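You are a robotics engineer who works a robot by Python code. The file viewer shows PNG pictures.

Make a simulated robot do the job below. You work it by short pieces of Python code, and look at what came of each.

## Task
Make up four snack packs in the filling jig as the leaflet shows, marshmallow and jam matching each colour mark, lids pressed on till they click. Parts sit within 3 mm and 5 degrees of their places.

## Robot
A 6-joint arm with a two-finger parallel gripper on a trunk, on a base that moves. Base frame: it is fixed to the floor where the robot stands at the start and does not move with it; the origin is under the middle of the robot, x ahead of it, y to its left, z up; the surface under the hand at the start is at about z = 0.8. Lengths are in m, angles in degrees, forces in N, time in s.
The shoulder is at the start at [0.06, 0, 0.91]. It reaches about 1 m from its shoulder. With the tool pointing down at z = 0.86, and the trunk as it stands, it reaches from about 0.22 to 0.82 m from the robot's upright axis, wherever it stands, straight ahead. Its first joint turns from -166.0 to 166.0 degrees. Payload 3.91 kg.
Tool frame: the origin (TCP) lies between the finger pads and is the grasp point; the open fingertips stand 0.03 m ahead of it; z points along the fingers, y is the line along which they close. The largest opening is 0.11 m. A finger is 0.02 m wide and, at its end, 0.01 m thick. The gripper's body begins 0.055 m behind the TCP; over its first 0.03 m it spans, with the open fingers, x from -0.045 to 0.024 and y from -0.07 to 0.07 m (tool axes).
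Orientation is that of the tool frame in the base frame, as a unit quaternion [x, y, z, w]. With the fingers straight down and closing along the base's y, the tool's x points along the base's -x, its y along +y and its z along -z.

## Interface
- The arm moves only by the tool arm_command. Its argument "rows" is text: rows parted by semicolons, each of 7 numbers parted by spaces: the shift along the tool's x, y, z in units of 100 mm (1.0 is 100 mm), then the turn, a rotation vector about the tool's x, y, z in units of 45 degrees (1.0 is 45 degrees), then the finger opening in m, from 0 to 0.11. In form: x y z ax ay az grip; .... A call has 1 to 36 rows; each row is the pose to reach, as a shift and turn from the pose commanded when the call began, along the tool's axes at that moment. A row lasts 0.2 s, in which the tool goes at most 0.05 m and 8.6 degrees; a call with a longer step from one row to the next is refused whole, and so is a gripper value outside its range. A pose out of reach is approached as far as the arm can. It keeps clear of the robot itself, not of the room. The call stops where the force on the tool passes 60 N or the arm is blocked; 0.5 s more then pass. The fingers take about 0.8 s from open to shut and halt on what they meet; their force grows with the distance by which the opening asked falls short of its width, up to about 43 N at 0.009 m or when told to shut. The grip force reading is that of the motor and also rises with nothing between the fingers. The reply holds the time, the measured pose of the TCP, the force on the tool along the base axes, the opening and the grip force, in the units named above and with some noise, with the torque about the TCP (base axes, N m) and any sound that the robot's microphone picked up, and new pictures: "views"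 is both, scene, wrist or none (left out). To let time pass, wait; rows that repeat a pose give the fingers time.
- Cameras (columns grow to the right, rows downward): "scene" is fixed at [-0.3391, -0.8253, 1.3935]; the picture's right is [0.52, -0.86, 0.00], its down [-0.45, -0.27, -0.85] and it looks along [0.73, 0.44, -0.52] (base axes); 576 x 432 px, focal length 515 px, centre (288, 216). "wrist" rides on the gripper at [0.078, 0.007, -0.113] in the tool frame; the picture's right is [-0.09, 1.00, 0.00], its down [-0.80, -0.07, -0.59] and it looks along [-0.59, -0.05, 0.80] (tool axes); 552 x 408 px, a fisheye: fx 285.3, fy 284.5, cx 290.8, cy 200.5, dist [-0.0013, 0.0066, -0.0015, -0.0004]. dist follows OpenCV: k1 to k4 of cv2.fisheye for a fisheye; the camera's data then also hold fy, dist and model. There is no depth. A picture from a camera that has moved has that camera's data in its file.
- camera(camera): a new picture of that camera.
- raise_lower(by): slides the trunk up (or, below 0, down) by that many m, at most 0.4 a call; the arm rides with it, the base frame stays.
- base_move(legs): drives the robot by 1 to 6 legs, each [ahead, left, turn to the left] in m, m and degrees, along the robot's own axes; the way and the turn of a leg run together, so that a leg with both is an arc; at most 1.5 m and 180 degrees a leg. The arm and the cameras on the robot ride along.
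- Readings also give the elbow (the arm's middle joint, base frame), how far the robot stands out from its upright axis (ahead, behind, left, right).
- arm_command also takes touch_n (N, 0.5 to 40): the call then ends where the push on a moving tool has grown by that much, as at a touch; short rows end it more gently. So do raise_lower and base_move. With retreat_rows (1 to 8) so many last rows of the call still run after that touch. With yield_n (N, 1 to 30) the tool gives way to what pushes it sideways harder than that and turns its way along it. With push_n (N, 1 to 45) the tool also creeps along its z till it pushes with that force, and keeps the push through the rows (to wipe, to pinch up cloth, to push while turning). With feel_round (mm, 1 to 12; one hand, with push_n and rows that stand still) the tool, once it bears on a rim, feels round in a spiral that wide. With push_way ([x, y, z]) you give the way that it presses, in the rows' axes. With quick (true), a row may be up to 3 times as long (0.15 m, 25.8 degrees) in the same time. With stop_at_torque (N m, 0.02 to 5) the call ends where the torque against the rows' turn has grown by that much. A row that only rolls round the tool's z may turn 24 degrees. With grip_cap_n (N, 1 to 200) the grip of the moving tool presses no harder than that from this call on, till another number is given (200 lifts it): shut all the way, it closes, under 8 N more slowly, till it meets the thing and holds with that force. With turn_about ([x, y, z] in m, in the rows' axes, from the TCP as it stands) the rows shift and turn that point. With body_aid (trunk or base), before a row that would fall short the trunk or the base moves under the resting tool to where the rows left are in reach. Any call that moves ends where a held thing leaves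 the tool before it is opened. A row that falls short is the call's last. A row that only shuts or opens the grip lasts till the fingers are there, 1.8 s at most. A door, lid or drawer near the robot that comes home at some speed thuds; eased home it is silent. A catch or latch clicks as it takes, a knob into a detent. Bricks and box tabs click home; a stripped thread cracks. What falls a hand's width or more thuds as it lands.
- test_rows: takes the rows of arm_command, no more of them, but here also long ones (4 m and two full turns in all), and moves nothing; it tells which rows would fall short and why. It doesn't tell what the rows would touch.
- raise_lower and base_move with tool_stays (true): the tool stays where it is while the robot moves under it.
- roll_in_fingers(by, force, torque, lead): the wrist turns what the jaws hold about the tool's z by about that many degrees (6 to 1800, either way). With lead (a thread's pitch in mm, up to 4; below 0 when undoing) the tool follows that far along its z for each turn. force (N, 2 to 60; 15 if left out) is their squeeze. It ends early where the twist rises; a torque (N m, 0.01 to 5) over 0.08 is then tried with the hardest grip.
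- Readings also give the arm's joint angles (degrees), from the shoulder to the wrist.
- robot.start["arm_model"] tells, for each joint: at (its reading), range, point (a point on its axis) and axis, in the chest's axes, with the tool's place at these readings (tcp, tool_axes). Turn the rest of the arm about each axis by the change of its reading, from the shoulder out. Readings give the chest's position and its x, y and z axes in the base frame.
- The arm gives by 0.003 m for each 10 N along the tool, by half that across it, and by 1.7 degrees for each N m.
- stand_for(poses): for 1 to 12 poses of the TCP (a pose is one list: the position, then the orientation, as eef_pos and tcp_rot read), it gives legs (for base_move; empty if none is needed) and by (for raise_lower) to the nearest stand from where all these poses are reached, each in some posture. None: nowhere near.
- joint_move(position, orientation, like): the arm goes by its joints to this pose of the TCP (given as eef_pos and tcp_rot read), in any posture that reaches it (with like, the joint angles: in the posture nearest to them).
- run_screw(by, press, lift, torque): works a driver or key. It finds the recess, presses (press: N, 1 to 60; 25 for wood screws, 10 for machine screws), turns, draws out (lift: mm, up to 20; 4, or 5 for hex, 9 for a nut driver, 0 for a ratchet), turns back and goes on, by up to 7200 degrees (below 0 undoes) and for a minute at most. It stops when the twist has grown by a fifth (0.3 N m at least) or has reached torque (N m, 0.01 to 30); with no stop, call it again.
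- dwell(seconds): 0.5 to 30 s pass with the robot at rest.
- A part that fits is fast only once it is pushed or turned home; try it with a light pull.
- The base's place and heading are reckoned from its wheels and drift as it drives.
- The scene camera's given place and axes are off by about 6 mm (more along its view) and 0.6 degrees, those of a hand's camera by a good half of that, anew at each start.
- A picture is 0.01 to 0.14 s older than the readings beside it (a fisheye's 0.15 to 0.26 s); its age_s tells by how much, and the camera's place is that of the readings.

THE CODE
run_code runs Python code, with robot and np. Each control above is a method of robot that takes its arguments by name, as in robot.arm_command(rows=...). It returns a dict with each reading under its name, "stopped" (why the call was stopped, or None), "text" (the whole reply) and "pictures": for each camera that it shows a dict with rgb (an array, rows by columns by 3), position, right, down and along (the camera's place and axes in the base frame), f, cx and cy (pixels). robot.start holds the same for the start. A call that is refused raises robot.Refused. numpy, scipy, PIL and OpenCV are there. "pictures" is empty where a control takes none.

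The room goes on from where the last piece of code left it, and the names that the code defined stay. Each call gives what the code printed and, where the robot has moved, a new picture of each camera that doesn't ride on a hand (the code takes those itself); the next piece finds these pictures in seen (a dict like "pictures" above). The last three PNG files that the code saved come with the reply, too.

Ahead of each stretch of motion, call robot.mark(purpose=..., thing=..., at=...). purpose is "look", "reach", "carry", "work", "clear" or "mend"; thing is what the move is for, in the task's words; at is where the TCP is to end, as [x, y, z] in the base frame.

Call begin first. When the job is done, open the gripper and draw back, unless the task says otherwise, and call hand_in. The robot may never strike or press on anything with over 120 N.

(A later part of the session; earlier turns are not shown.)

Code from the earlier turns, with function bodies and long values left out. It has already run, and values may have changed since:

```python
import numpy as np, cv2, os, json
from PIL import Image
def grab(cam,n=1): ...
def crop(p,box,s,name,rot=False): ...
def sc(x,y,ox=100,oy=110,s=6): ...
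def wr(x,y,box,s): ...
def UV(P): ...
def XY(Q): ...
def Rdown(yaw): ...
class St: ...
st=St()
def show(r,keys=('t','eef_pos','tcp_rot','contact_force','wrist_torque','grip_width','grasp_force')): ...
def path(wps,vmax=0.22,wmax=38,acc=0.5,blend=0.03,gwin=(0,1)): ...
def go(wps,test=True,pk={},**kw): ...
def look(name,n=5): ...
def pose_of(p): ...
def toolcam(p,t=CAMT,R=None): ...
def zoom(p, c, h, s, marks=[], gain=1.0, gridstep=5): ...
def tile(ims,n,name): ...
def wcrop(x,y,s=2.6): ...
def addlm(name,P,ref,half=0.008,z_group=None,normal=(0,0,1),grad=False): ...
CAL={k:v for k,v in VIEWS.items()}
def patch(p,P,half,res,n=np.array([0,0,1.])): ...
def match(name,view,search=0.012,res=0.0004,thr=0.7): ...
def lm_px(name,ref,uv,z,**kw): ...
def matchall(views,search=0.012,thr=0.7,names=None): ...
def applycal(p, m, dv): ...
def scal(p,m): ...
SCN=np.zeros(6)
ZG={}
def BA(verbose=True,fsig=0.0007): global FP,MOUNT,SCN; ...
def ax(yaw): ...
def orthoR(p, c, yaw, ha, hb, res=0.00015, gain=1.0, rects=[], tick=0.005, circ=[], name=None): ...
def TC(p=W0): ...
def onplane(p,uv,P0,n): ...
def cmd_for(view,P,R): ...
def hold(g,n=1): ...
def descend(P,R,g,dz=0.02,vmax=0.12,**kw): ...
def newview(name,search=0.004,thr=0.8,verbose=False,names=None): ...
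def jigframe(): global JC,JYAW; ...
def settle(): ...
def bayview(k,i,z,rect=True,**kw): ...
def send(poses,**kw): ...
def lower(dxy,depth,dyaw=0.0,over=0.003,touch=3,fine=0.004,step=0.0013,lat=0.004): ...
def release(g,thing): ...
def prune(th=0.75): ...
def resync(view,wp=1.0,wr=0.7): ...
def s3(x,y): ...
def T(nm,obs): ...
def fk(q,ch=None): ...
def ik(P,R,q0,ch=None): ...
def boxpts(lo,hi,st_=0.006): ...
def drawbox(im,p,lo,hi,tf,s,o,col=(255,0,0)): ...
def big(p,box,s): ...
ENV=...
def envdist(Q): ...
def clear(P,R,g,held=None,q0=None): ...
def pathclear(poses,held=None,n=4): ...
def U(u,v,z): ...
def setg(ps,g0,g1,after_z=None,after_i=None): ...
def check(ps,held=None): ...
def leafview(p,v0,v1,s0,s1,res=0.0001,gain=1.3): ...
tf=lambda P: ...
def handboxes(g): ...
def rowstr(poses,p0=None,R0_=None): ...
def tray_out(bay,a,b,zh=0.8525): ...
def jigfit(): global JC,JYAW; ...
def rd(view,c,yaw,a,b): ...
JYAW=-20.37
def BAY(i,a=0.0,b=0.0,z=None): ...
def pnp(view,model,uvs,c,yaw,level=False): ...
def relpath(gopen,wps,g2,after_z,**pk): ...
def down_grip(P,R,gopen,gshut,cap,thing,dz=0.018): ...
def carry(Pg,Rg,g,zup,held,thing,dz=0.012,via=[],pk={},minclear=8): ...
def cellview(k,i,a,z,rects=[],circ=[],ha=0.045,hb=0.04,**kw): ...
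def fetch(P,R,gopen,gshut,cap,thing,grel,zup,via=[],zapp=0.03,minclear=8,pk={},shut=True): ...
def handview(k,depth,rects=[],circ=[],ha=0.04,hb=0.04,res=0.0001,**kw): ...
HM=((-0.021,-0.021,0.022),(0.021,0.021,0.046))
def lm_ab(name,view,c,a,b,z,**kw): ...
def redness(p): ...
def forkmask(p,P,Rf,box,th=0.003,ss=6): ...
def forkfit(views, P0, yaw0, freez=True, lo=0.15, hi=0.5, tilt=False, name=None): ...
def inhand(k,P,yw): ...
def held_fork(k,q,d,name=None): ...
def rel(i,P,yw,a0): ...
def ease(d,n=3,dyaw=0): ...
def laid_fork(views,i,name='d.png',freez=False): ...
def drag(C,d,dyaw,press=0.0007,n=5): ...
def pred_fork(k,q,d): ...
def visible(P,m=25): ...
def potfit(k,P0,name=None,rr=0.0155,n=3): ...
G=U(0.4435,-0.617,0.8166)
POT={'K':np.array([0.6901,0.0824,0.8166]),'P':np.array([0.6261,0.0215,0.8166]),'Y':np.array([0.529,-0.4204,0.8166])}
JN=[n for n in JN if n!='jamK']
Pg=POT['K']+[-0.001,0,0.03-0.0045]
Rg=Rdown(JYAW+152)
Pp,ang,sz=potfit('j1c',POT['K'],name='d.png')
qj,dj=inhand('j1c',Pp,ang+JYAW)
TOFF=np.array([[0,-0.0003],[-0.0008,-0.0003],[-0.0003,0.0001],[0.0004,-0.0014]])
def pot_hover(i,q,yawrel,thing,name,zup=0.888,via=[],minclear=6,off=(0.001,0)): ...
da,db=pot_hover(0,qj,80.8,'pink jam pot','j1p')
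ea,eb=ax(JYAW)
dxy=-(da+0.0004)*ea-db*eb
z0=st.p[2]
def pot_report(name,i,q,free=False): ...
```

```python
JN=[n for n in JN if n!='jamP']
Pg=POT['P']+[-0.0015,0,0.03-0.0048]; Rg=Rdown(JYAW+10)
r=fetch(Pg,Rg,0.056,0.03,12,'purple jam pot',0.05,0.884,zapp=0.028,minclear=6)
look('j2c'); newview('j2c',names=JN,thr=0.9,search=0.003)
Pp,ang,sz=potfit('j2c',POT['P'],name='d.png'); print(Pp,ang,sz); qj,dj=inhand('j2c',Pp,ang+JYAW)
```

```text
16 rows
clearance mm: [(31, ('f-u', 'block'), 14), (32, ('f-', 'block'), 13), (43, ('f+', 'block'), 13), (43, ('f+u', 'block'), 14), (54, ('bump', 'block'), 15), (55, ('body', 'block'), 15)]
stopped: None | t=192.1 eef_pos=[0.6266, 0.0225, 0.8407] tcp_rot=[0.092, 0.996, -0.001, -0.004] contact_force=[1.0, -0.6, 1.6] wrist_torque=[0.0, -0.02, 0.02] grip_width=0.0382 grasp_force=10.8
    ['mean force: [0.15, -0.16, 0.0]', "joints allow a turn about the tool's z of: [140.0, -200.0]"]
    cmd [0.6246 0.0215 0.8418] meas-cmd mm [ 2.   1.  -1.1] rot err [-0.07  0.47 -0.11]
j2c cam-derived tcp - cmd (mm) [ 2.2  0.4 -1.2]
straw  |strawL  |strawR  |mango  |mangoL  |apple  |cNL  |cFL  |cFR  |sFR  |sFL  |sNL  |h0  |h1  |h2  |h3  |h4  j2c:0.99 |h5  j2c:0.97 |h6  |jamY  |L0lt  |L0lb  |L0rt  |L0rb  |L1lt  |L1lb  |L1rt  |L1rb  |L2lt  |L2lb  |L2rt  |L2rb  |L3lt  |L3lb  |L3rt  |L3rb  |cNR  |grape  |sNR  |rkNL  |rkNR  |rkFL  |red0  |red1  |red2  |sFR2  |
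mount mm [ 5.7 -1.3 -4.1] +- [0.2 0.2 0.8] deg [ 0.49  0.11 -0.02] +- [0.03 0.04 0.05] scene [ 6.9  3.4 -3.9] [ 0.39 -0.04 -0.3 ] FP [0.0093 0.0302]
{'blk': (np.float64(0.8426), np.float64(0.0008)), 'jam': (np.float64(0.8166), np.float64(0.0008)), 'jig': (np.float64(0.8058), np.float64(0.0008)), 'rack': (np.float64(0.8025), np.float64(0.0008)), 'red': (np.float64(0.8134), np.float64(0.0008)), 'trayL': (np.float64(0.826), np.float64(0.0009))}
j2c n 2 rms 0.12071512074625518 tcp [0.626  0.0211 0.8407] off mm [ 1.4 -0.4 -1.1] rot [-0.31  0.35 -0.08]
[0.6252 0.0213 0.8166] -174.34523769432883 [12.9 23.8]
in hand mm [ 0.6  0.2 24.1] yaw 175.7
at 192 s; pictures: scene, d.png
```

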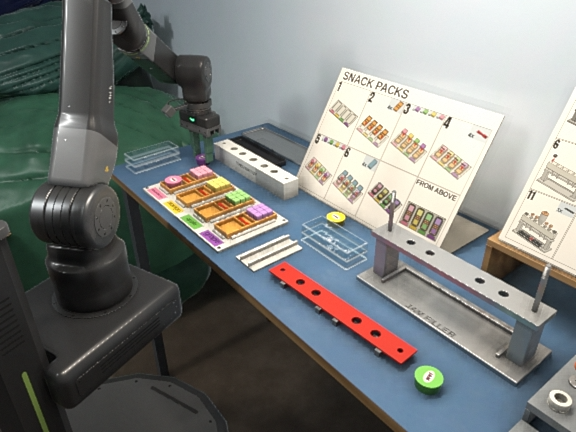

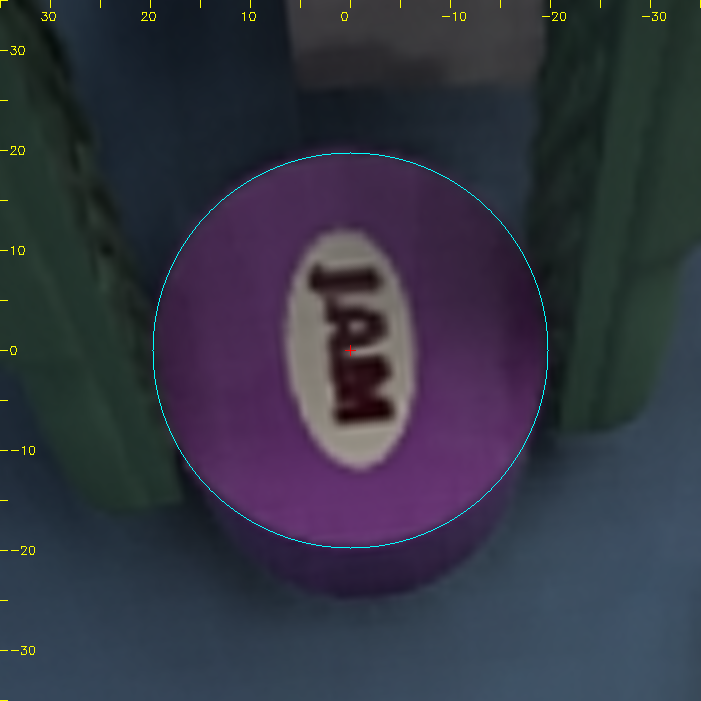

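```python
da,db=pot_hover(3,qj,94.3,'purple jam pot','j2p',off=(0.0015,0))
```

```text
16 rows
clearance mm: [(24, ('held', 'block'), 0), (33, ('f-u', 'block'), 0), (34, ('f-', 'block'), 0), (41, ('f+', 'block'), 0), (41, ('f+u', 'block'), 0), (59, ('bump', 'block'), 0)]
stopped: None | t=195.6 eef_pos=[0.384, -0.249, 0.8676] tcp_rot=[-0.599, 0.8, 0.0, -0.002] contact_force=[-0.8, -0.3, 0.1] wrist_torque=[-0.02, 0.0, 0.01] grip_width=0.0382 grasp_force=11.0
    ["joints allow a turn about the tool's z of: [270.0, -70.0]"]
    cmd [ 0.3828 -0.2478  0.8664] meas-cmd mm [ 1.2 -1.2  1.2] rot err [-0.14  0.18 -0.21]
stopped: None | t=196.1 eef_pos=[0.3839, -0.249, 0.8679] tcp_rot=[-0.599, 0.8, -0.001, -0.002] contact_force=[0.7, -0.4, 0.3] wrist_torque=[-0.01, 0.01, 0.03] grip_width=0.0382 grasp_force=10.6
    ['mean force: [0.06, -0.09, -0.06]']
j2p cam-derived tcp - cmd (mm) [ 0.5 -0.6  0.2]
straw  |strawL  |strawR  |mango  |mangoL  |apple  |cNL  |cFL  |cFR  |sFR  |sFL  |sNL  |h0  |h1  |h2  |h3  |h4  |h5  j2p:0.97 |h6  j2p:0.99 |jamY  j2p:0.99 |L0lt  |L0lb  |L0rt  |L0rb  |L1lt  |L1lb  |L1rt  |L1rb  |L2lt  |L2lb  |L2rt  |L2rb  |L3lt  |L3lb  j2p:0.91 |L3rt  j2p:0.99 |L3rb  j2p:0.99 |cNR  j2p:0.99 |grape  |sNR  |rkNL  j2p:0.98 |rkNR  |rkFL  j2p:0.99 |red0  |red1  |red2  |sFR2  |
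mount mm [ 5.7 -1.3 -4.1] +- [0.2 0.2 0.8] deg [ 0.49  0.11 -0.02] +- [0.03 0.04 0.05] scene [ 6.8  3.5 -3.9] [ 0.38 -0.04 -0.3 ] FP [0.0093 0.0302]
{'blk': (np.float64(0.8426), np.float64(0.0008)), 'jam': (np.float64(0.8166), np.float64(0.0008)), 'jig': (np.float64(0.8058), np.float64(0.0008)), 'rack': (np.float64(0.8025), np.float64(0.0008)), 'red': (np.float64(0.8134), np.float64(0.0008)), 'trayL': (np.float64(0.826), np.float64(0.0009))}
j2p n 9 rms 0.2748460741462303 tcp [ 0.3837 -0.2493  0.8671] off mm [ 0.8 -1.5  0.8] rot [-0.25  0.07 -0.18]
in hand mm [ 1.3  0.1 24.1] yaw -5.7
pot rel cell a 0.0 b -2.4 top 37.3 label 88.4 [12.4 23.7]
at 196 s; pictures: scene, d.png
```

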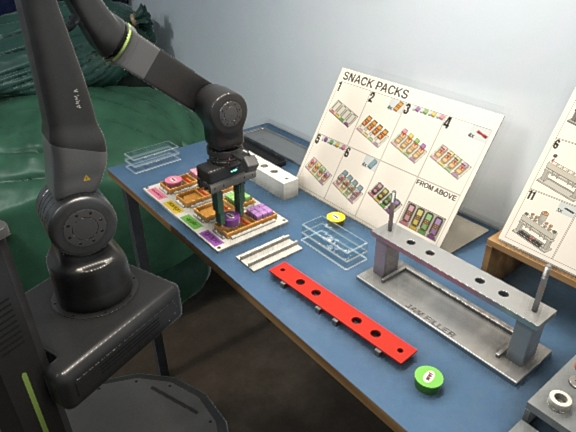

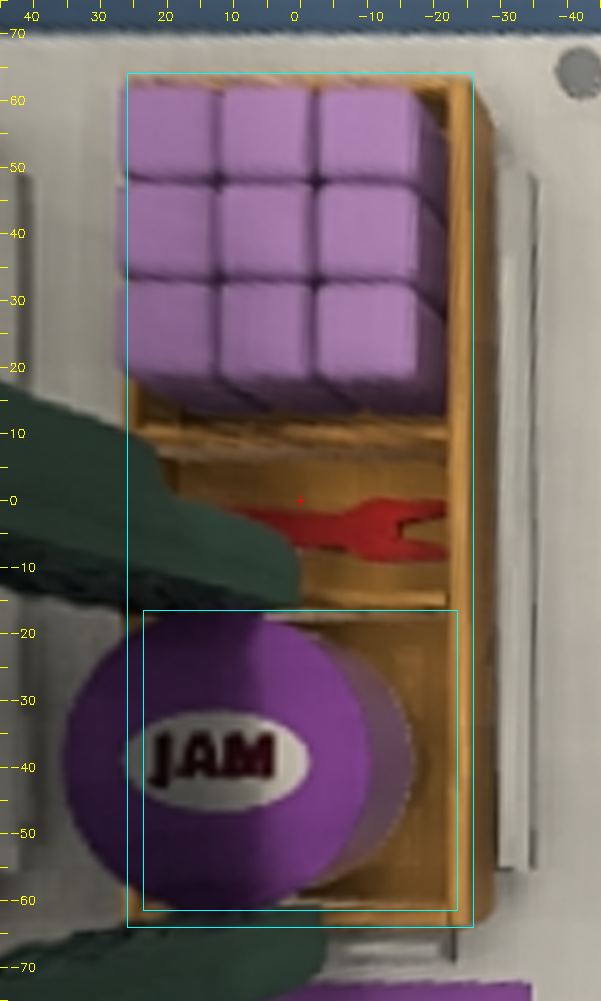

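```python
ea,eb=ax(JYAW); dxy=0.0*ea+0.0022*eb
robot.mark(purpose='carry',thing='purple jam pot',at=[float(x) for x in st.p+dxy-[0,0,0.0145]])
z0=st.p[2]; r=lower(dxy,0.0146,dyaw=0.4,touch=3)
print('sank',(z0-st.p[2])*1e3)
look('j2e'); v=newview('j2e',names=JN,thr=0.9,search=0.003)
pot_report('j2e',3,qj); D=v['tcp']+v['Rt']@qj-BAY(3,-0.039); print(D@ea,D@eb)
```

```text
stopped: stopped in row 7: the force on the tool changed by as much as was asked; the commanded pose now lies on the row's line, as far along as the tool got | t=198.0 eef_pos=[0.3855, -0.2457, 0.8538] tcp_rot=[-0.602, 0.798, 0.0, -0.002] contact_force=[-0.4, 0.7, 0.5] wrist_torque=[0.03, -0.04, 0.0] grip_width=0.0382 grasp_force=10.7
    ["joints allow a turn about the tool's z of: [270.0, -70.0]", "stopped in row 7: the force on the tool changed by as much as was asked; the commanded pose now lies on the row's line, as far along as the tool got"]
    cmd [ 0.3836 -0.2458  0.8526] meas-cmd mm [1.9 0.1 1.2] rot err [-0.14  0.18 -0.19]
sank 13.800000000000034
j2e cam-derived tcp - cmd (mm) [ 1.  -0.4  2. ]
straw  |strawL  |strawR  |mango  |mangoL  |apple  |cNL  |cFL  |cFR  |sFR  |sFL  |sNL  |h0  |h1  |h2  |h3  |h4  |h5  j2e:0.97 |h6  j2e:0.99 |jamY  |L0lt  |L0lb  |L0rt  |L0rb  |L1lt  |L1lb  |L1rt  |L1rb  |L2lt  |L2lb  |L2rt  |L2rb  |L3lt  |L3lb  j2e:0.99 |L3rt  j2e:0.99 |L3rb  j2e:0.99 |cNR  j2e:0.99 |grape  |sNR  |rkNL  j2e:0.98 |rkNR  |rkFL  j2e:0.99 |red0  |red1  |red2  |sFR2  |
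mount mm [ 5.7 -1.3 -4.1] +- [0.2 0.2 0.8] deg [ 0.49  0.11 -0.02] +- [0.03 0.04 0.05] scene [ 6.8  3.5 -3.8] [ 0.38 -0.04 -0.31] FP [0.0093 0.0302]
{'blk': (np.float64(0.8426), np.float64(0.0008)), 'jam': (np.float64(0.8166), np.float64(0.0008)), 'jig': (np.float64(0.8058), np.float64(0.0008)), 'rack': (np.float64(0.8026), np.float64(0.0008)), 'red': (np.float64(0.8134), np.float64(0.0008)), 'trayL': (np.float64(0.826), np.float64(0.0009))}
j2e n 8 rms 0.08444021883383396 tcp [ 0.3849 -0.2468  0.8533] off mm [ 1.3 -1.1  0.7] rot [-0.2   0.11 -0.07]
in hand mm [ 1.1  0.1 24.1] yaw -4.9
pot rel cell a 0.3 b 0.6 top 23.4 label 89.7 [12.6 23.9]
0.0006084768842801648 -0.0003501998565608349
at 198 s; pictures: scene, d.png
```

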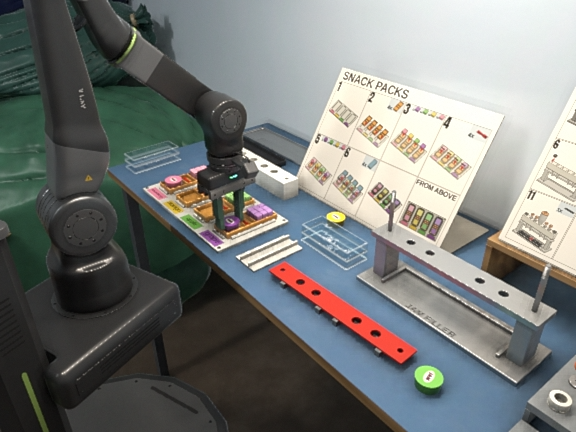

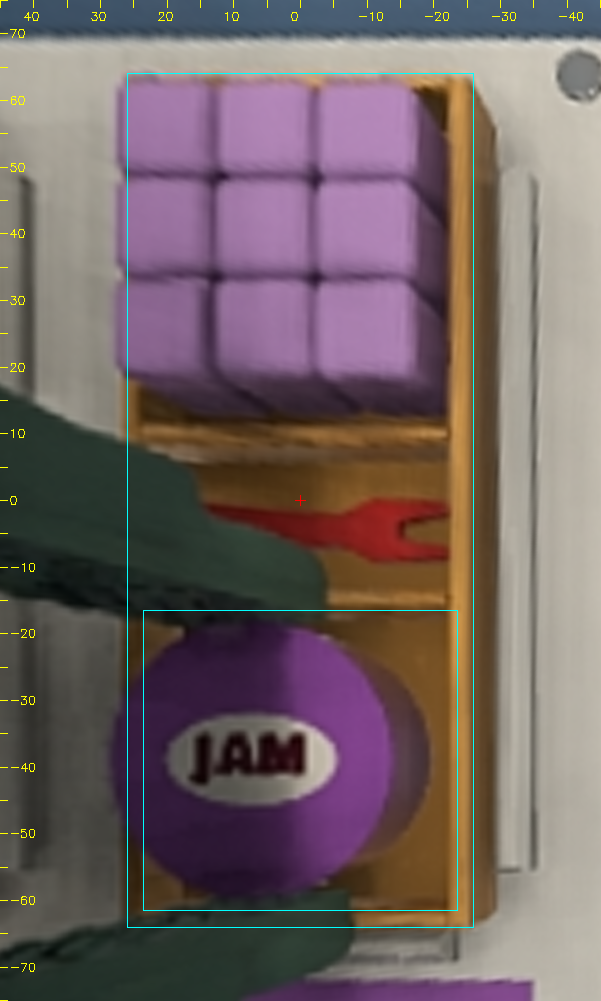

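```python
Pg=POT['G']+[0,0.0005,0.03-0.0042]; Rg=Rdown(JYAW-73)
mid=(st.p+Pg)/2; mid[2]=0.886
r=fetch(Pg,Rg,0.058,0.03,12,'green jam pot',0.05,0.884,via=[(mid,Rdown(JYAW+11),0.058)],zapp=0.03,minclear=0,pk=dict(wmax=42))
look('j3c'); newview('j3c',names=JN,thr=0.9,search=0.003)
Pp,ang,sz=potfit('j3c',POT['G'],name='d.png'); print(Pp,ang,sz); qj,dj=inhand('j3c',Pp,ang+JYAW)
```

```text
27 rows
clearance mm: [(-3, ('f+', 'red'), 26), (12, ('f-', 'red'), 25), (23, ('f+u', 'red'), 26), (26, ('f-u', 'red'), 26), (44, ('body', 'plate'), 25), (49, ('f-', 'lidsM'), 6)]
Traceback (most recent call last):
  File "code97", line 3, in <module>
    r=fetch(Pg,Rg,0.058,0.03,12,'green jam pot',0.05,0.884,via=[(mid,Rdown(JYAW+11),0.058)],zapp=0.03,minclear=0,pk=dict(wmax=42))
  File "code53", line 8, in fetch
    ps=hold(grel)+setg(path(wps,**k),grel,gopen,after_z=st.p[2]+0.022); print(len(ps),'rows'); assert check(ps)>=minclear
                                                                                                      ^^^^^^^^^^^^^^^^^^^
AssertionError
at 198 s; pictures: scene
```

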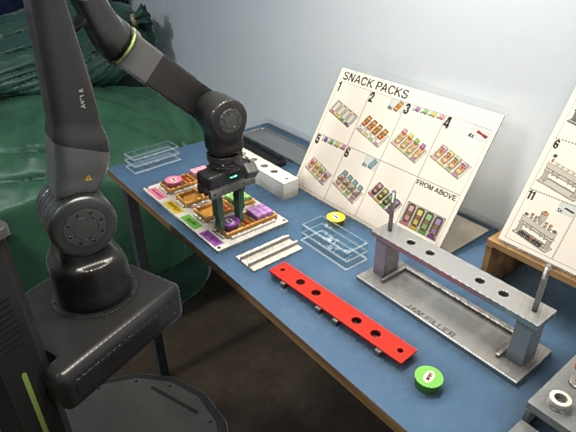

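```python
S=scal(grab('scene',6),SCN)
c=POT['G'].copy(); c[2]=0.8134
im=orthoR(S,c,JYAW,0.08,0.1,res=0.00025,tick=0.01,circ=[(0,0,0.02)])
ea,eb=ax(JYAW)
for sgn in (1,-1):
    pts=[Rg.apply([x,sgn*y,0]) for x,y in ((-0.01,0.029),(0.01,0.029),(0.01,0.039),(-0.01,0.039))]
    cv2.polylines(im,[np.array([[(0.1-p@eb)/0.00025,(0.08-p@ea)/0.00025] for p in pts]).astype(np.int32)],True,(255,255,255),1)
Image.fromarray(im).save('d.png'); print(UV(POT['G']))
```

```text
[ 0.4423 -0.6138  0.8166]
at 198 s; pictures: d.png
```

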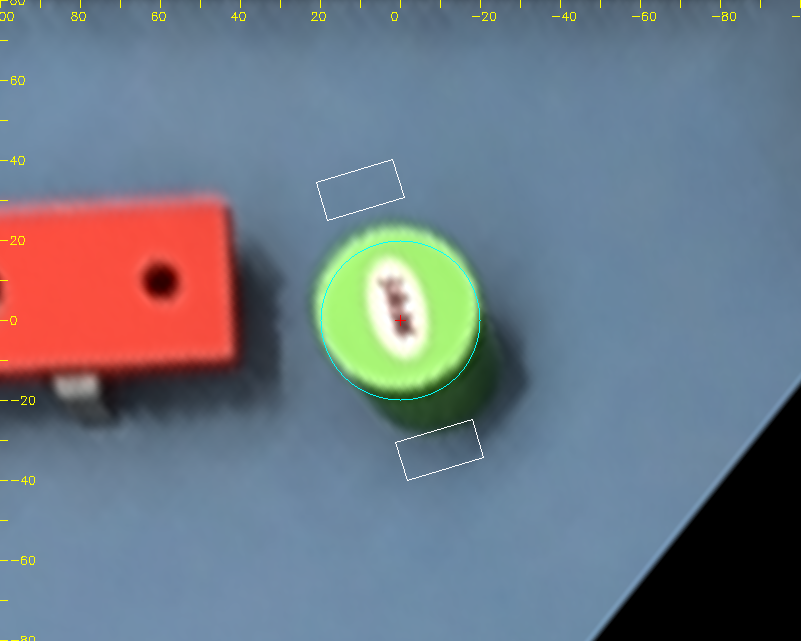

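```python
ENV['red']=((0.4,-0.576,0.796),(0.475,-0.255,0.815))
Rg=Rdown(JYAW-65)
r=fetch(Pg,Rg,0.058,0.03,12,'green jam pot',0.05,0.884,via=[(mid,Rdown(JYAW+15),0.058)],zapp=0.03,minclear=6,pk=dict(wmax=42))
look('j3c'); newview('j3c',names=JN,thr=0.9,search=0.003)
Pp,ang,sz=potfit('j3c',POT['G'],name='d.png'); print(Pp,ang,sz); qj,dj=inhand('j3c',Pp,ang+JYAW)
```

```text
26 rows
clearance mm: [(12, ('f+', 'red'), 24), (26, ('f+u', 'red'), 25), (35, ('f-', 'red'), 20), (44, ('body', 'plate'), 24), (47, ('f-u', 'red'), 25), (48, ('f-', 'lidsM'), 6)]
stopped: None | t=206.4 eef_pos=[0.2035, -0.7283, 0.8444] tcp_rot=[0.678, 0.735, 0.0, -0.002] contact_force=[0.2, -0.5, 0.6] wrist_torque=[-0.01, 0.0, 0.02] grip_width=0.0381 grasp_force=11.3
    ['mean force: [-0.12, -0.05, -0.02]', "joints allow a turn about the tool's z of: [160.0, -170.0]"]
    cmd [ 0.2032 -0.7282  0.8424] meas-cmd mm [ 0.3 -0.1  2. ] rot err [0.16 0.17 0.07]
j3c cam-derived tcp - cmd (mm) [ 0.4 -0.1  0.8]
straw  |strawL  |strawR  |mango  |mangoL  |apple  |cNL  |cFL  |cFR  |sFR  |sFL  |sNL  |h0  |h1  |h2  |h3  |h4  |h5  |h6  |jamY  |L0lt  |L0lb  |L0rt  |L0rb  |L1lt  |L1lb  |L1rt  |L1rb  |L2lt  |L2lb  |L2rt  |L2rb  |L3lt  |L3lb  |L3rt  |L3rb  |cNR  |grape  |sNR  |rkNL  |rkNR  |rkFL  |red0  |red1  |red2  |sFR2  |
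mount mm [ 5.7 -1.3 -4.1] +- [0.2 0.2 0.8] deg [ 0.49  0.11 -0.02] +- [0.03 0.04 0.05] scene [ 6.8  3.5 -3.8] [ 0.38 -0.04 -0.31] FP [0.0093 0.0302]
{'blk': (np.float64(0.8426), np.float64(0.0008)), 'jam': (np.float64(0.8166), np.float64(0.0008)), 'jig': (np.float64(0.8058), np.float64(0.0008)), 'rack': (np.float64(0.8026), np.float64(0.0008)), 'red': (np.float64(0.8134), np.float64(0.0008)), 'trayL': (np.float64(0.826), np.float64(0.0009))}
j3c n 0 rms None tcp [ 0.2032 -0.728   0.843 ] off mm [0.  0.2 0.6] rot [0.16 0.26 0.09]
[ 0.2033 -0.7301  0.8166] -166.10113354864572 [13.2 23.7]
in hand mm [-2.2  0.1 26.4] yaw -101.2
at 206 s; pictures: scene, d.png
```

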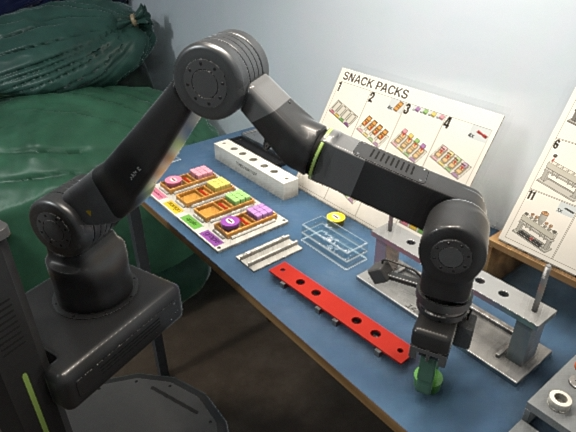

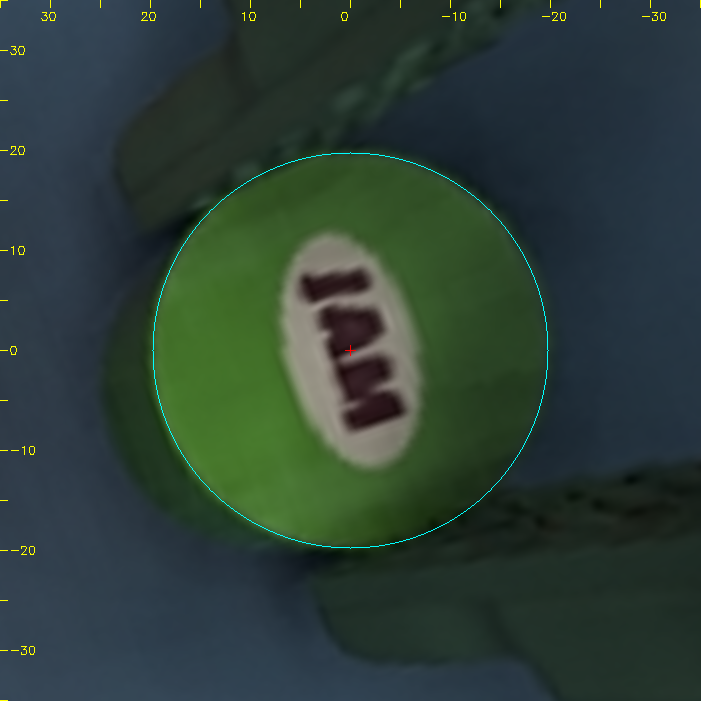

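```python
Pp,ang,sz=potfit('j3c',POT['G']-[0,0,0.001]); print(sz); qj,dj=inhand('j3c',Pp,ang+JYAW)
da,db=pot_hover(2,qj,11.2,'green jam pot','j3p',zup=0.89,off=(0.0012,0))
```

```text
[13.3 23.9]
in hand mm [-2.8  0.  27.4] yaw -101.2
21 rows
clearance mm: [(9, ('held', 'red'), 0), (18, ('f+', 'red'), 0), (33, ('f+u', 'red'), 0), (35, ('f-', 'red'), 0), (44, ('body', 'plate'), 0), (45, ('f-u', 'red'), 0)]
stopped: None | t=211.7 eef_pos=[0.4107, -0.1706, 0.8712] tcp_rot=[0.08, 0.997, -0.001, -0.002] contact_force=[-0.3, -0.4, -0.4] wrist_torque=[-0.02, 0.01, 0.05] grip_width=0.0378 grasp_force=11.2
    ["joints allow a turn about the tool's z of: [170.0, -170.0]"]
    cmd [ 0.4085 -0.1696  0.8697] meas-cmd mm [ 2.2 -1.   1.5] rot err [-0.1   0.24  0.07]
stopped: None | t=212.2 eef_pos=[0.4107, -0.1708, 0.8709] tcp_rot=[0.08, 0.997, -0.001, -0.002] contact_force=[0.5, 0.0, -0.3] wrist_torque=[0.02, -0.02, 0.02] grip_width=0.0378 grasp_force=10.9
    ['mean force: [-0.19, 0.19, -0.12]']
j3p cam-derived tcp - cmd (mm) [ 1.9 -1.6  1.3]
straw  j3p:0.95 |strawL  |strawR  j3p:0.98 |mango  j3p:0.94 |mangoL  j3p:0.98 |apple  |cNL  j3p:0.92 |cFL  |cFR  |sFR  |sFL  |sNL  |h0  |h1  |h2  |h3  |h4  |h5  |h6  |jamY  |L0lt  j3p:0.96 |L0lb  j3p:0.97 |L0rt  j3p:0.98 |L0rb  j3p:0.99 |L1lt  j3p:0.98 |L1lb  j3p:0.99 |L1rt  j3p:0.93 |L1rb  j3p:0.98 |L2lt  j3p:0.98 |L2lb  j3p:0.97 |L2rt  j3p:0.99 |L2rb  j3p:0.99 |L3lt  j3p:0.99 |L3lb  j3p:0.99 |L3rt  j3p:0.99 |L3rb  j3p:0.98 |cNR  j3p:0.99 |grape  j3p:0.98 |sNR  |rkNL  j3p:0.94 |rkNR  j3p:0.99 |rkFL  j3p:0.97 |red0  j3p:0.99 |red1  |red2  |sFR2  |
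mount mm [ 5.7 -1.3 -4.1] +- [0.2 0.2 0.8] deg [ 0.49  0.11 -0.02] +- [0.03 0.04 0.05] scene [ 6.8  3.6 -3.7] [ 0.38 -0.04 -0.31] FP [0.0093 0.0302]
{'blk': (np.float64(0.8426), np.float64(0.0008)), 'jam': (np.float64(0.8166), np.float64(0.0008)), 'jig': (np.float64(0.8058), np.float64(0.0008)), 'rack': (np.float64(0.8026), np.float64(0.0008)), 'red': (np.float64(0.8135), np.float64(0.0008)), 'trayL': (np.float64(0.8261), np.float64(0.0009))}
j3p n 27 rms 0.2006959084003061 tcp [ 0.4099 -0.1707  0.87  ] off mm [ 1.4 -1.1  0.3] rot [-0.1   0.24  0.04]
in hand mm [-4.7 -0.2 27.4] yaw 78.6
pot rel cell a 2.4 b -0.9 top 36.8 label 89.8 [13.7 24.3]
at 212 s; pictures: scene, d.png
```

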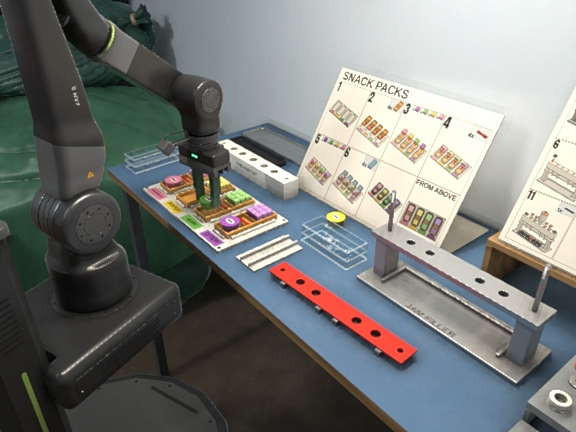

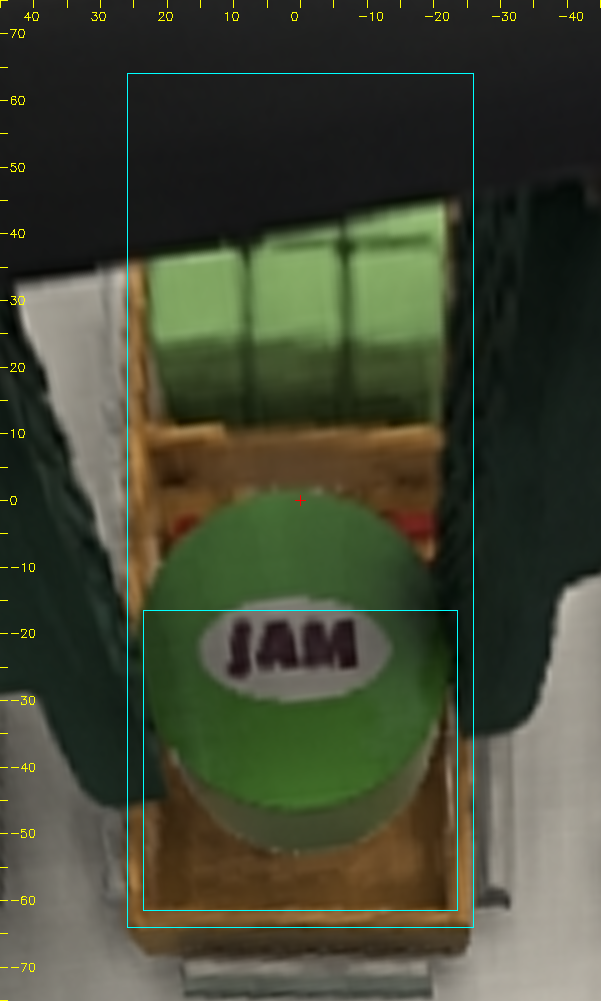

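```python
tile([zoom(CAL[k],(295,172),55,6,gain=g) for k,g in (('j3c',1.5),('j3p',1.5))],2,'d.png')
```

```text
at 212 s; pictures: d.png
```

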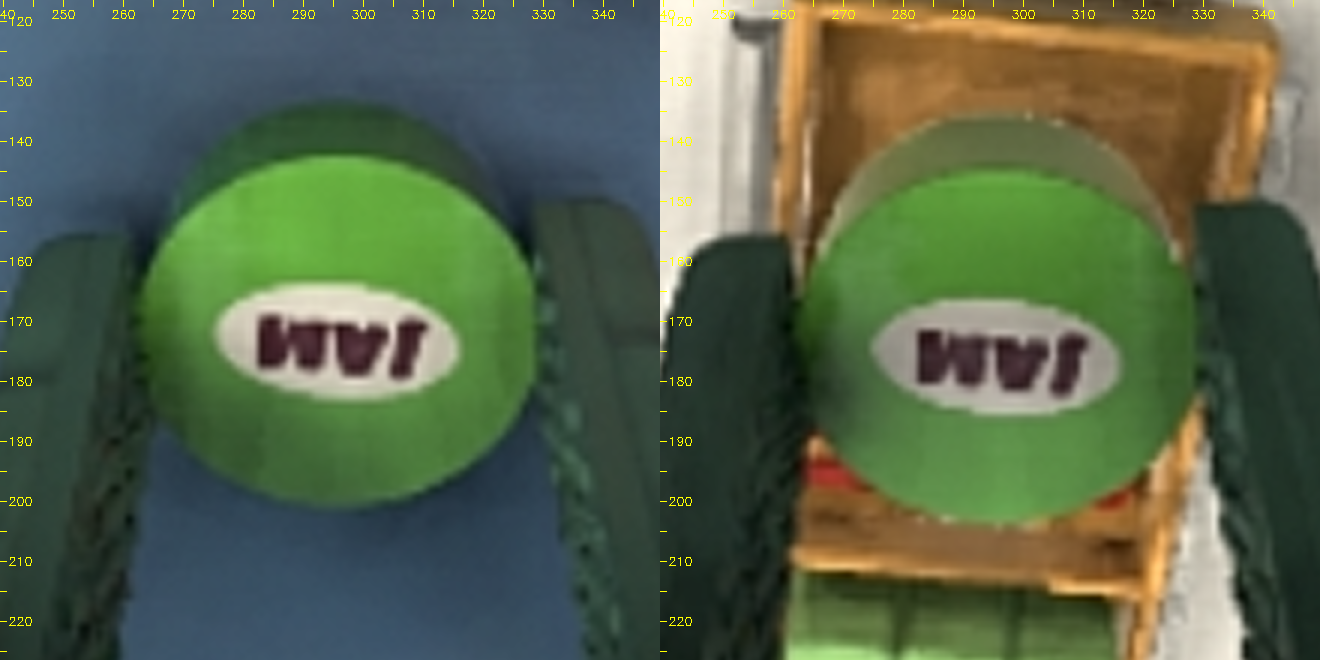

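```python
ea,eb=ax(JYAW); dxy=-0.0016*ea+0.0006*eb
robot.mark(purpose='carry',thing='green jam pot',at=[float(x) for x in st.p+dxy-[0,0,0.0152]])
z0=st.p[2]; r=lower(dxy,0.0152,dyaw=0.0,touch=3)
print('sank',(z0-st.p[2])*1e3)
look('j3e'); v=newview('j3e',names=JN,thr=0.9,search=0.003)
pot_report('j3e',2,qj,free=True)
```

```text
stopped: stopped in row 9: the force on the tool changed by as much as was asked; the commanded pose now lies on the row's line, as far along as the tool got | t=214.9 eef_pos=[0.4091, -0.1685, 0.8512] tcp_rot=[0.08, 0.997, 0.0, -0.002] contact_force=[-0.7, -0.3, 0.7] wrist_torque=[0.02, -0.02, -0.03] grip_width=0.0378 grasp_force=11.0
    ["joints allow a turn about the tool's z of: [170.0, -170.0]", "stopped in row 9: the force on the tool changed by as much as was asked; the commanded pose now lies on the row's line, as far along as the tool got"]
    cmd [ 0.4072 -0.1685  0.8497] meas-cmd mm [ 1.9 -0.   1.5] rot err [0.02 0.23 0.07]
sank 20.000000000000018
j3e cam-derived tcp - cmd (mm) [ 2.  -0.9  2.2]
straw  j3e:0.95 |strawL  |strawR  j3e:0.97 |mango  j3e:0.94 |mangoL  j3e:0.97 |apple  |cNL  |cFL  |cFR  |sFR  |sFL  |sNL  |h0  |h1  |h2  |h3  |h4  |h5  |h6  |jamY  |L0lt  j3e:0.92 |L0lb  j3e:0.97 |L0rt  j3e:0.97 |L0rb  j3e:0.99 |L1lt  j3e:0.98 |L1lb  j3e:0.99 |L1rt  j3e:0.96 |L1rb  j3e:0.97 |L2lt  j3e:0.97 |L2lb  j3e:0.97 |L2rt  j3e:0.97 |L2rb  j3e:0.99 |L3lt  j3e:0.99 |L3lb  j3e:0.99 |L3rt  j3e:0.99 |L3rb  j3e:0.98 |cNR  j3e:0.99 |grape  j3e:0.98 |sNR  |rkNL  j3e:0.93 |rkNR  j3e:0.99 |rkFL  j3e:0.96 |red0  |red1  |red2  |sFR2  |
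mount mm [ 5.7 -1.3 -4.1] +- [0.2 0.2 0.8] deg [ 0.49  0.12 -0.02] +- [0.03 0.04 0.05] scene [ 6.8  3.5 -3.7] [ 0.38 -0.04 -0.31] FP [0.0093 0.0302]
{'blk': (np.float64(0.8426), np.float64(0.0008)), 'jam': (np.float64(0.8166), np.float64(0.0008)), 'jig': (np.float64(0.8058), np.float64(0.0008)), 'rack': (np.float64(0.8026), np.float64(0.0008)), 'red': (np.float64(0.8135), np.float64(0.0008)), 'trayL': (np.float64(0.8261), np.float64(0.0009))}
j3e n 25 rms 0.19370572681033266 tcp [ 0.4088 -0.1694  0.8516] off mm [ 1.5 -0.9  1.9] rot [-0.08  0.28  0.02]
in hand mm [-1.9 -0.  22.8] yaw 78.4
pot rel cell a -1.9 b -0.4 top 23.0 label 89.7 [13.3 23.6]
at 215 s; pictures: scene, d.png
```

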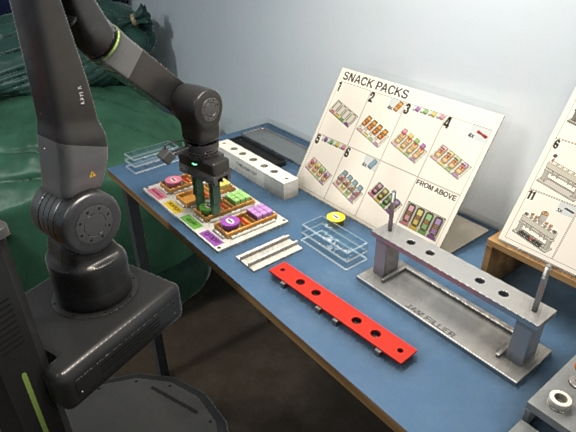

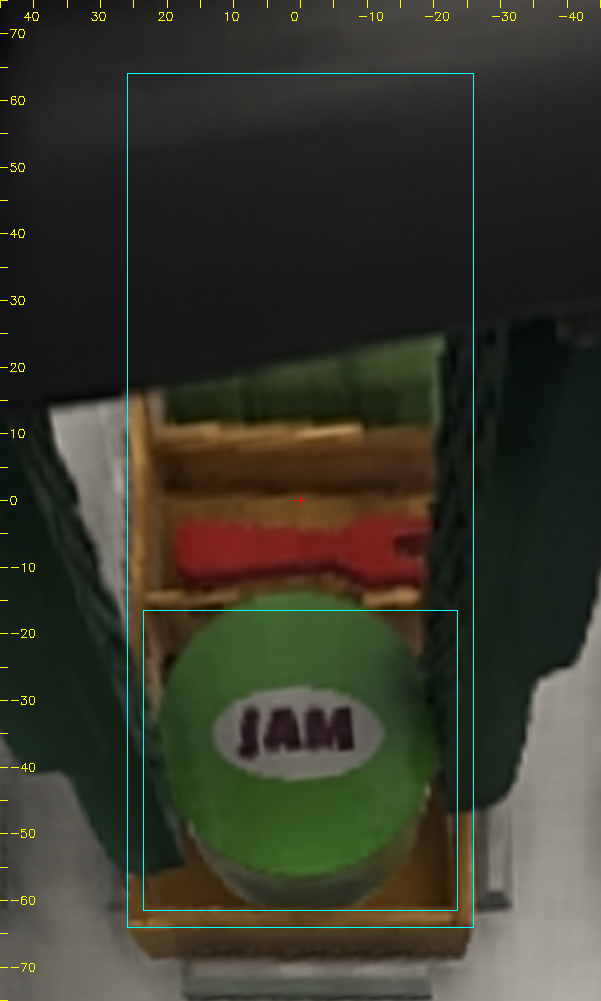

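```python
look('j3f'); v=newview('j3f',names=JN,thr=0.9,search=0.003)
ea,eb=ax(JYAW)
for zt in (0.021,0.0223,0.0235,0.025):
    Pp,ang,sz=potfit('j3f',BAY(2,-0.04,0,ZG['jig']+zt)); D=Pp-BAY(2,-0.039); print(zt,round(D@ea*1e3,1),round(D@eb*1e3,1),sz); inhand('j3f',Pp,0)
S=scal(grab('scene',6),SCN); CAL['sc2']=S
for i in (0,3): 
    Pp,ang,sz=potfit('sc2',BAY(i,-0.039,0,ZG['jig']+0.0223)); D=Pp-BAY(i,-0.039); print(i,round(D@ea*1e3,1),round(D@eb*1e3,1),ang,sz)
del CAL['sc2']
for i in (0,3): 
    Pp,ang,sz=potfit('j3f',BAY(i,-0.039,0,ZG['jig']+0.0223)); D=Pp-BAY(i,-0.039); print(i,round(D@ea*1e3,1),round(D@eb*1e3,1),ang,sz)
tile([zoom(CAL[k],(295,172),55,6,gain=g) for k,g in (('j3p',1.5),('j3f',1.5))],2,'d.png')
crop(v,(0,0,552,408),2,'w.png',True)
```

```text
j3f cam-derived tcp - cmd (mm) [ 2.  -0.9  2.2]
straw  j3f:0.95 |strawL  |strawR  j3f:0.97 |mango  j3f:0.94 |mangoL  j3f:0.97 |apple  |cNL  |cFL  |cFR  |sFR  |sFL  |sNL  |h0  |h1  |h2  |h3  |h4  |h5  |h6  |jamY  |L0lt  j3f:0.92 |L0lb  j3f:0.97 |L0rt  j3f:0.97 |L0rb  j3f:0.99 |L1lt  j3f:0.98 |L1lb  j3f:0.99 |L1rt  j3f:0.96 |L1rb  j3f:0.97 |L2lt  j3f:0.97 |L2lb  j3f:0.97 |L2rt  j3f:0.97 |L2rb  j3f:0.99 |L3lt  j3f:0.99 |L3lb  j3f:0.99 |L3rt  j3f:0.99 |L3rb  j3f:0.99 |cNR  j3f:0.99 |grape  j3f:0.98 |sNR  |rkNL  j3f:0.93 |rkNR  j3f:0.99 |rkFL  j3f:0.96 |red0  |red1  |red2  |sFR2  |
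mount mm [ 5.7 -1.3 -4.1] +- [0.2 0.2 0.8] deg [ 0.49  0.12 -0.02] +- [0.03 0.04 0.05] scene [ 6.8  3.5 -3.7] [ 0.38 -0.04 -0.31] FP [0.0093 0.0302]
{'blk': (np.float64(0.8426), np.float64(0.0008)), 'jam': (np.float64(0.8166), np.float64(0.0008)), 'jig': (np.float64(0.8058), np.float64(0.0008)), 'rack': (np.float64(0.8026), np.float64(0.0008)), 'red': (np.float64(0.8135), np.float64(0.0008)), 'trayL': (np.float64(0.8261), np.float64(0.0009))}
j3f n 25 rms 0.19044951418016276 tcp [ 0.4087 -0.1694  0.8516] off mm [ 1.5 -0.9  1.9] rot [-0.07  0.27  0.02]
0.021 -1.0 -0.2 [13.5 23.9]
in hand mm [-3.1 -0.1 24.7] yaw 9.2
0.0223 -1.8 -0.3 [13.3 23.7]
in hand mm [-2.3 -0.  23.4] yaw 9.2
0.0235 -2.5 -0.3 [13.2 23.5]
in hand mm [-1.6  0.  22.2] yaw 9.2
0.025 -3.4 -0.5 [13.1 23.2]
in hand mm [-0.7  0.  20.8] yaw 9.2
0 -1.2 -1.9 81.09418249449392 [15.7 26.7]
3 1.0 0.6 85.07168102468553 [15.  25.9]
0 -0.8 -0.2 89.76321641786565 [13.1 24. ]
3 0.9 -0.3 90.14464553172581 [13.1 24. ]
at 215 s; pictures: d.png, w.png
```

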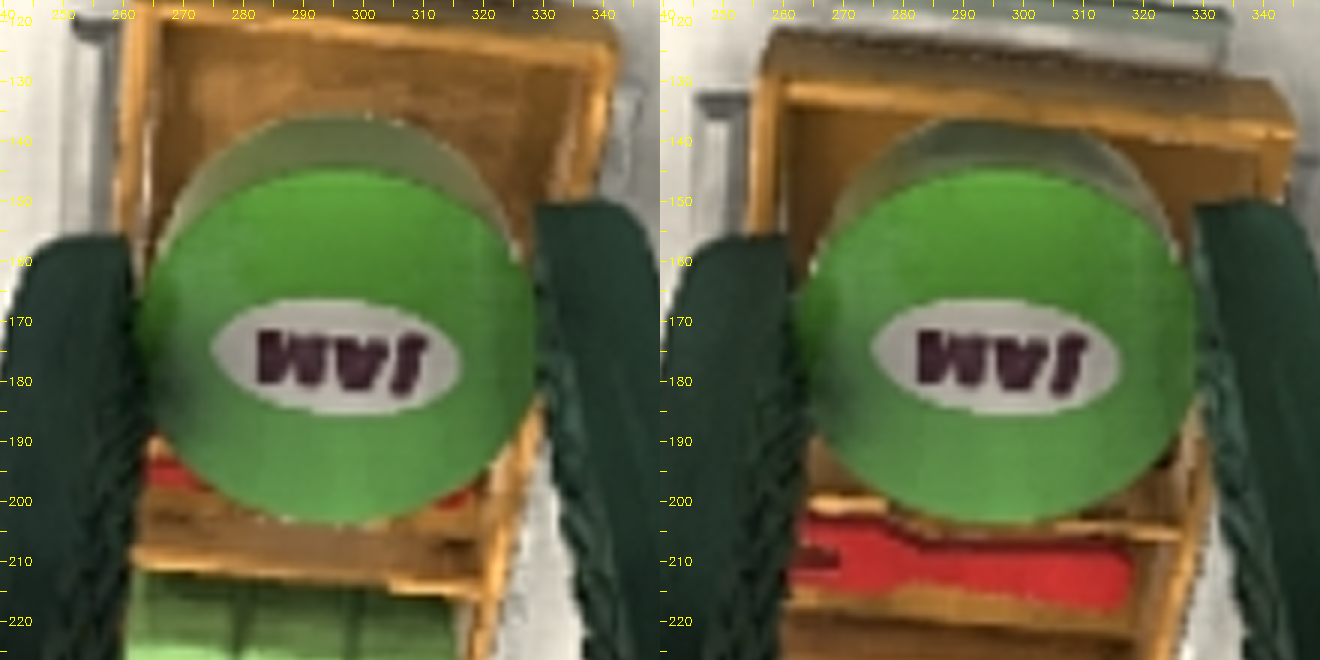

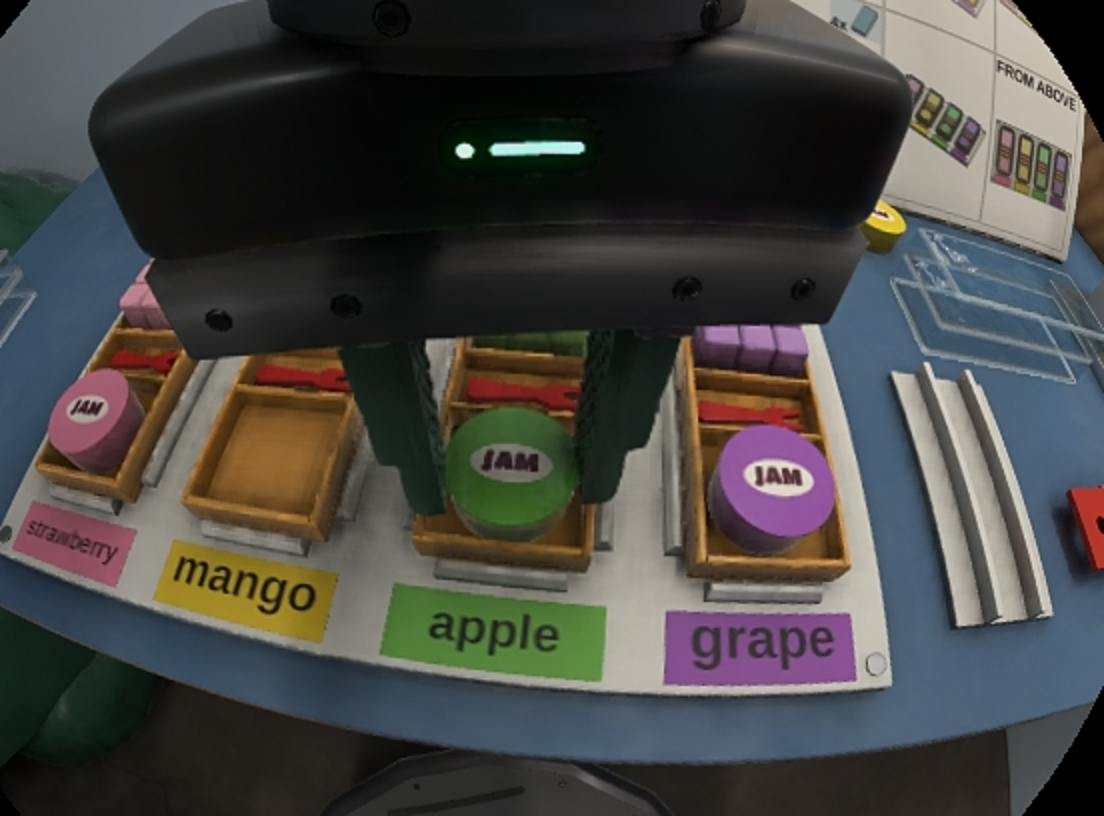

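```python
JN=[n for n in JN if n!='jamY']
Pg=POT['Y']+[-0.001,0.0005,0.03-0.0042]; Rg=Rdown(JYAW+0)
r=fetch(Pg,Rg,0.054,0.03,12,'yellow jam pot',0.05,0.892,zapp=0.04,minclear=5)
look('j4c'); newview('j4c',names=JN,thr=0.9,search=0.003)
Pp,ang,sz=potfit('j4c',POT['Y'],name='d.png'); print(Pp,ang,sz); qj,dj=inhand('j4c',Pp,ang+JYAW)
crop(CAL['j4c'],(0,0,552,408),2,'w.png',True)
```

```text
15 rows
clearance mm: [(10, ('f-', 'lidsM'), 12), (10, ('f-u', 'lidsM'), 14), (15, ('f+', 'lidsM'), 12), (15, ('f+u', 'lidsM'), 13), (32, ('f+', 'leaf'), 14), (32, ('f-', 'leaf'), 14)]
stopped: None | t=221.0 eef_pos=[0.5296, -0.4204, 0.8446] tcp_rot=[0.177, 0.984, 0.002, -0.002] contact_force=[-0.5, -0.9, -0.8] wrist_torque=[-0.02, 0.01, 0.03] grip_width=0.0378 grasp_force=9.0
    ['mean force: [-0.06, -0.04, -0.08]', "joints allow a turn about the tool's z of: [180.0, -150.0]"]
    cmd [ 0.528  -0.4199  0.8424] meas-cmd mm [ 1.6 -0.5  2.2] rot err [0.27 0.18 0.05]
j4c cam-derived tcp - cmd (mm) [ 0.6 -1.9  2.1]
straw  |strawL  |strawR  |mango  |mangoL  |apple  |cNL  |cFL  |cFR  j4c:0.93 |sFR  |sFL  |sNL  |h0  |h1  |h2  |h3  |h4  |h5  |h6  |L0lt  |L0lb  |L0rt  |L0rb  |L1lt  |L1lb  |L1rt  |L1rb  |L2lt  |L2lb  |L2rt  |L2rb  |L3lt  |L3lb  |L3rt  |L3rb  |cNR  |grape  |sNR  |rkNL  |rkNR  |rkFL  |red0  |red1  |red2  |sFR2  |
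mount mm [ 5.7 -1.3 -4.2] +- [0.2 0.2 0.8] deg [ 0.49  0.12 -0.03] +- [0.03 0.04 0.05] scene [ 6.7  3.4 -3.6] [ 0.38 -0.04 -0.3 ] FP [0.0093 0.0302]
{'blk': (np.float64(0.8426), np.float64(0.0008)), 'jam': (np.float64(0.8166), np.float64(0.0008)), 'jig': (np.float64(0.8058), np.float64(0.0008)), 'rack': (np.float64(0.8026), np.float64(0.0008)), 'red': (np.float64(0.8135), np.float64(0.0008)), 'trayL': (np.float64(0.8261), np.float64(0.0009))}
j4c n 1 rms 0.06738737146910143 tcp [ 0.5281 -0.4209  0.8445] off mm [ 0.1 -1.   2.1] rot [0.13 0.13 0.01]
[ 0.5288 -0.4212  0.8166] 79.36908545466657 [13.  24.1]
in hand mm [-0.9 -0.1 27.9] yaw 79.4
at 221 s; pictures: scene, d.png, w.png
```

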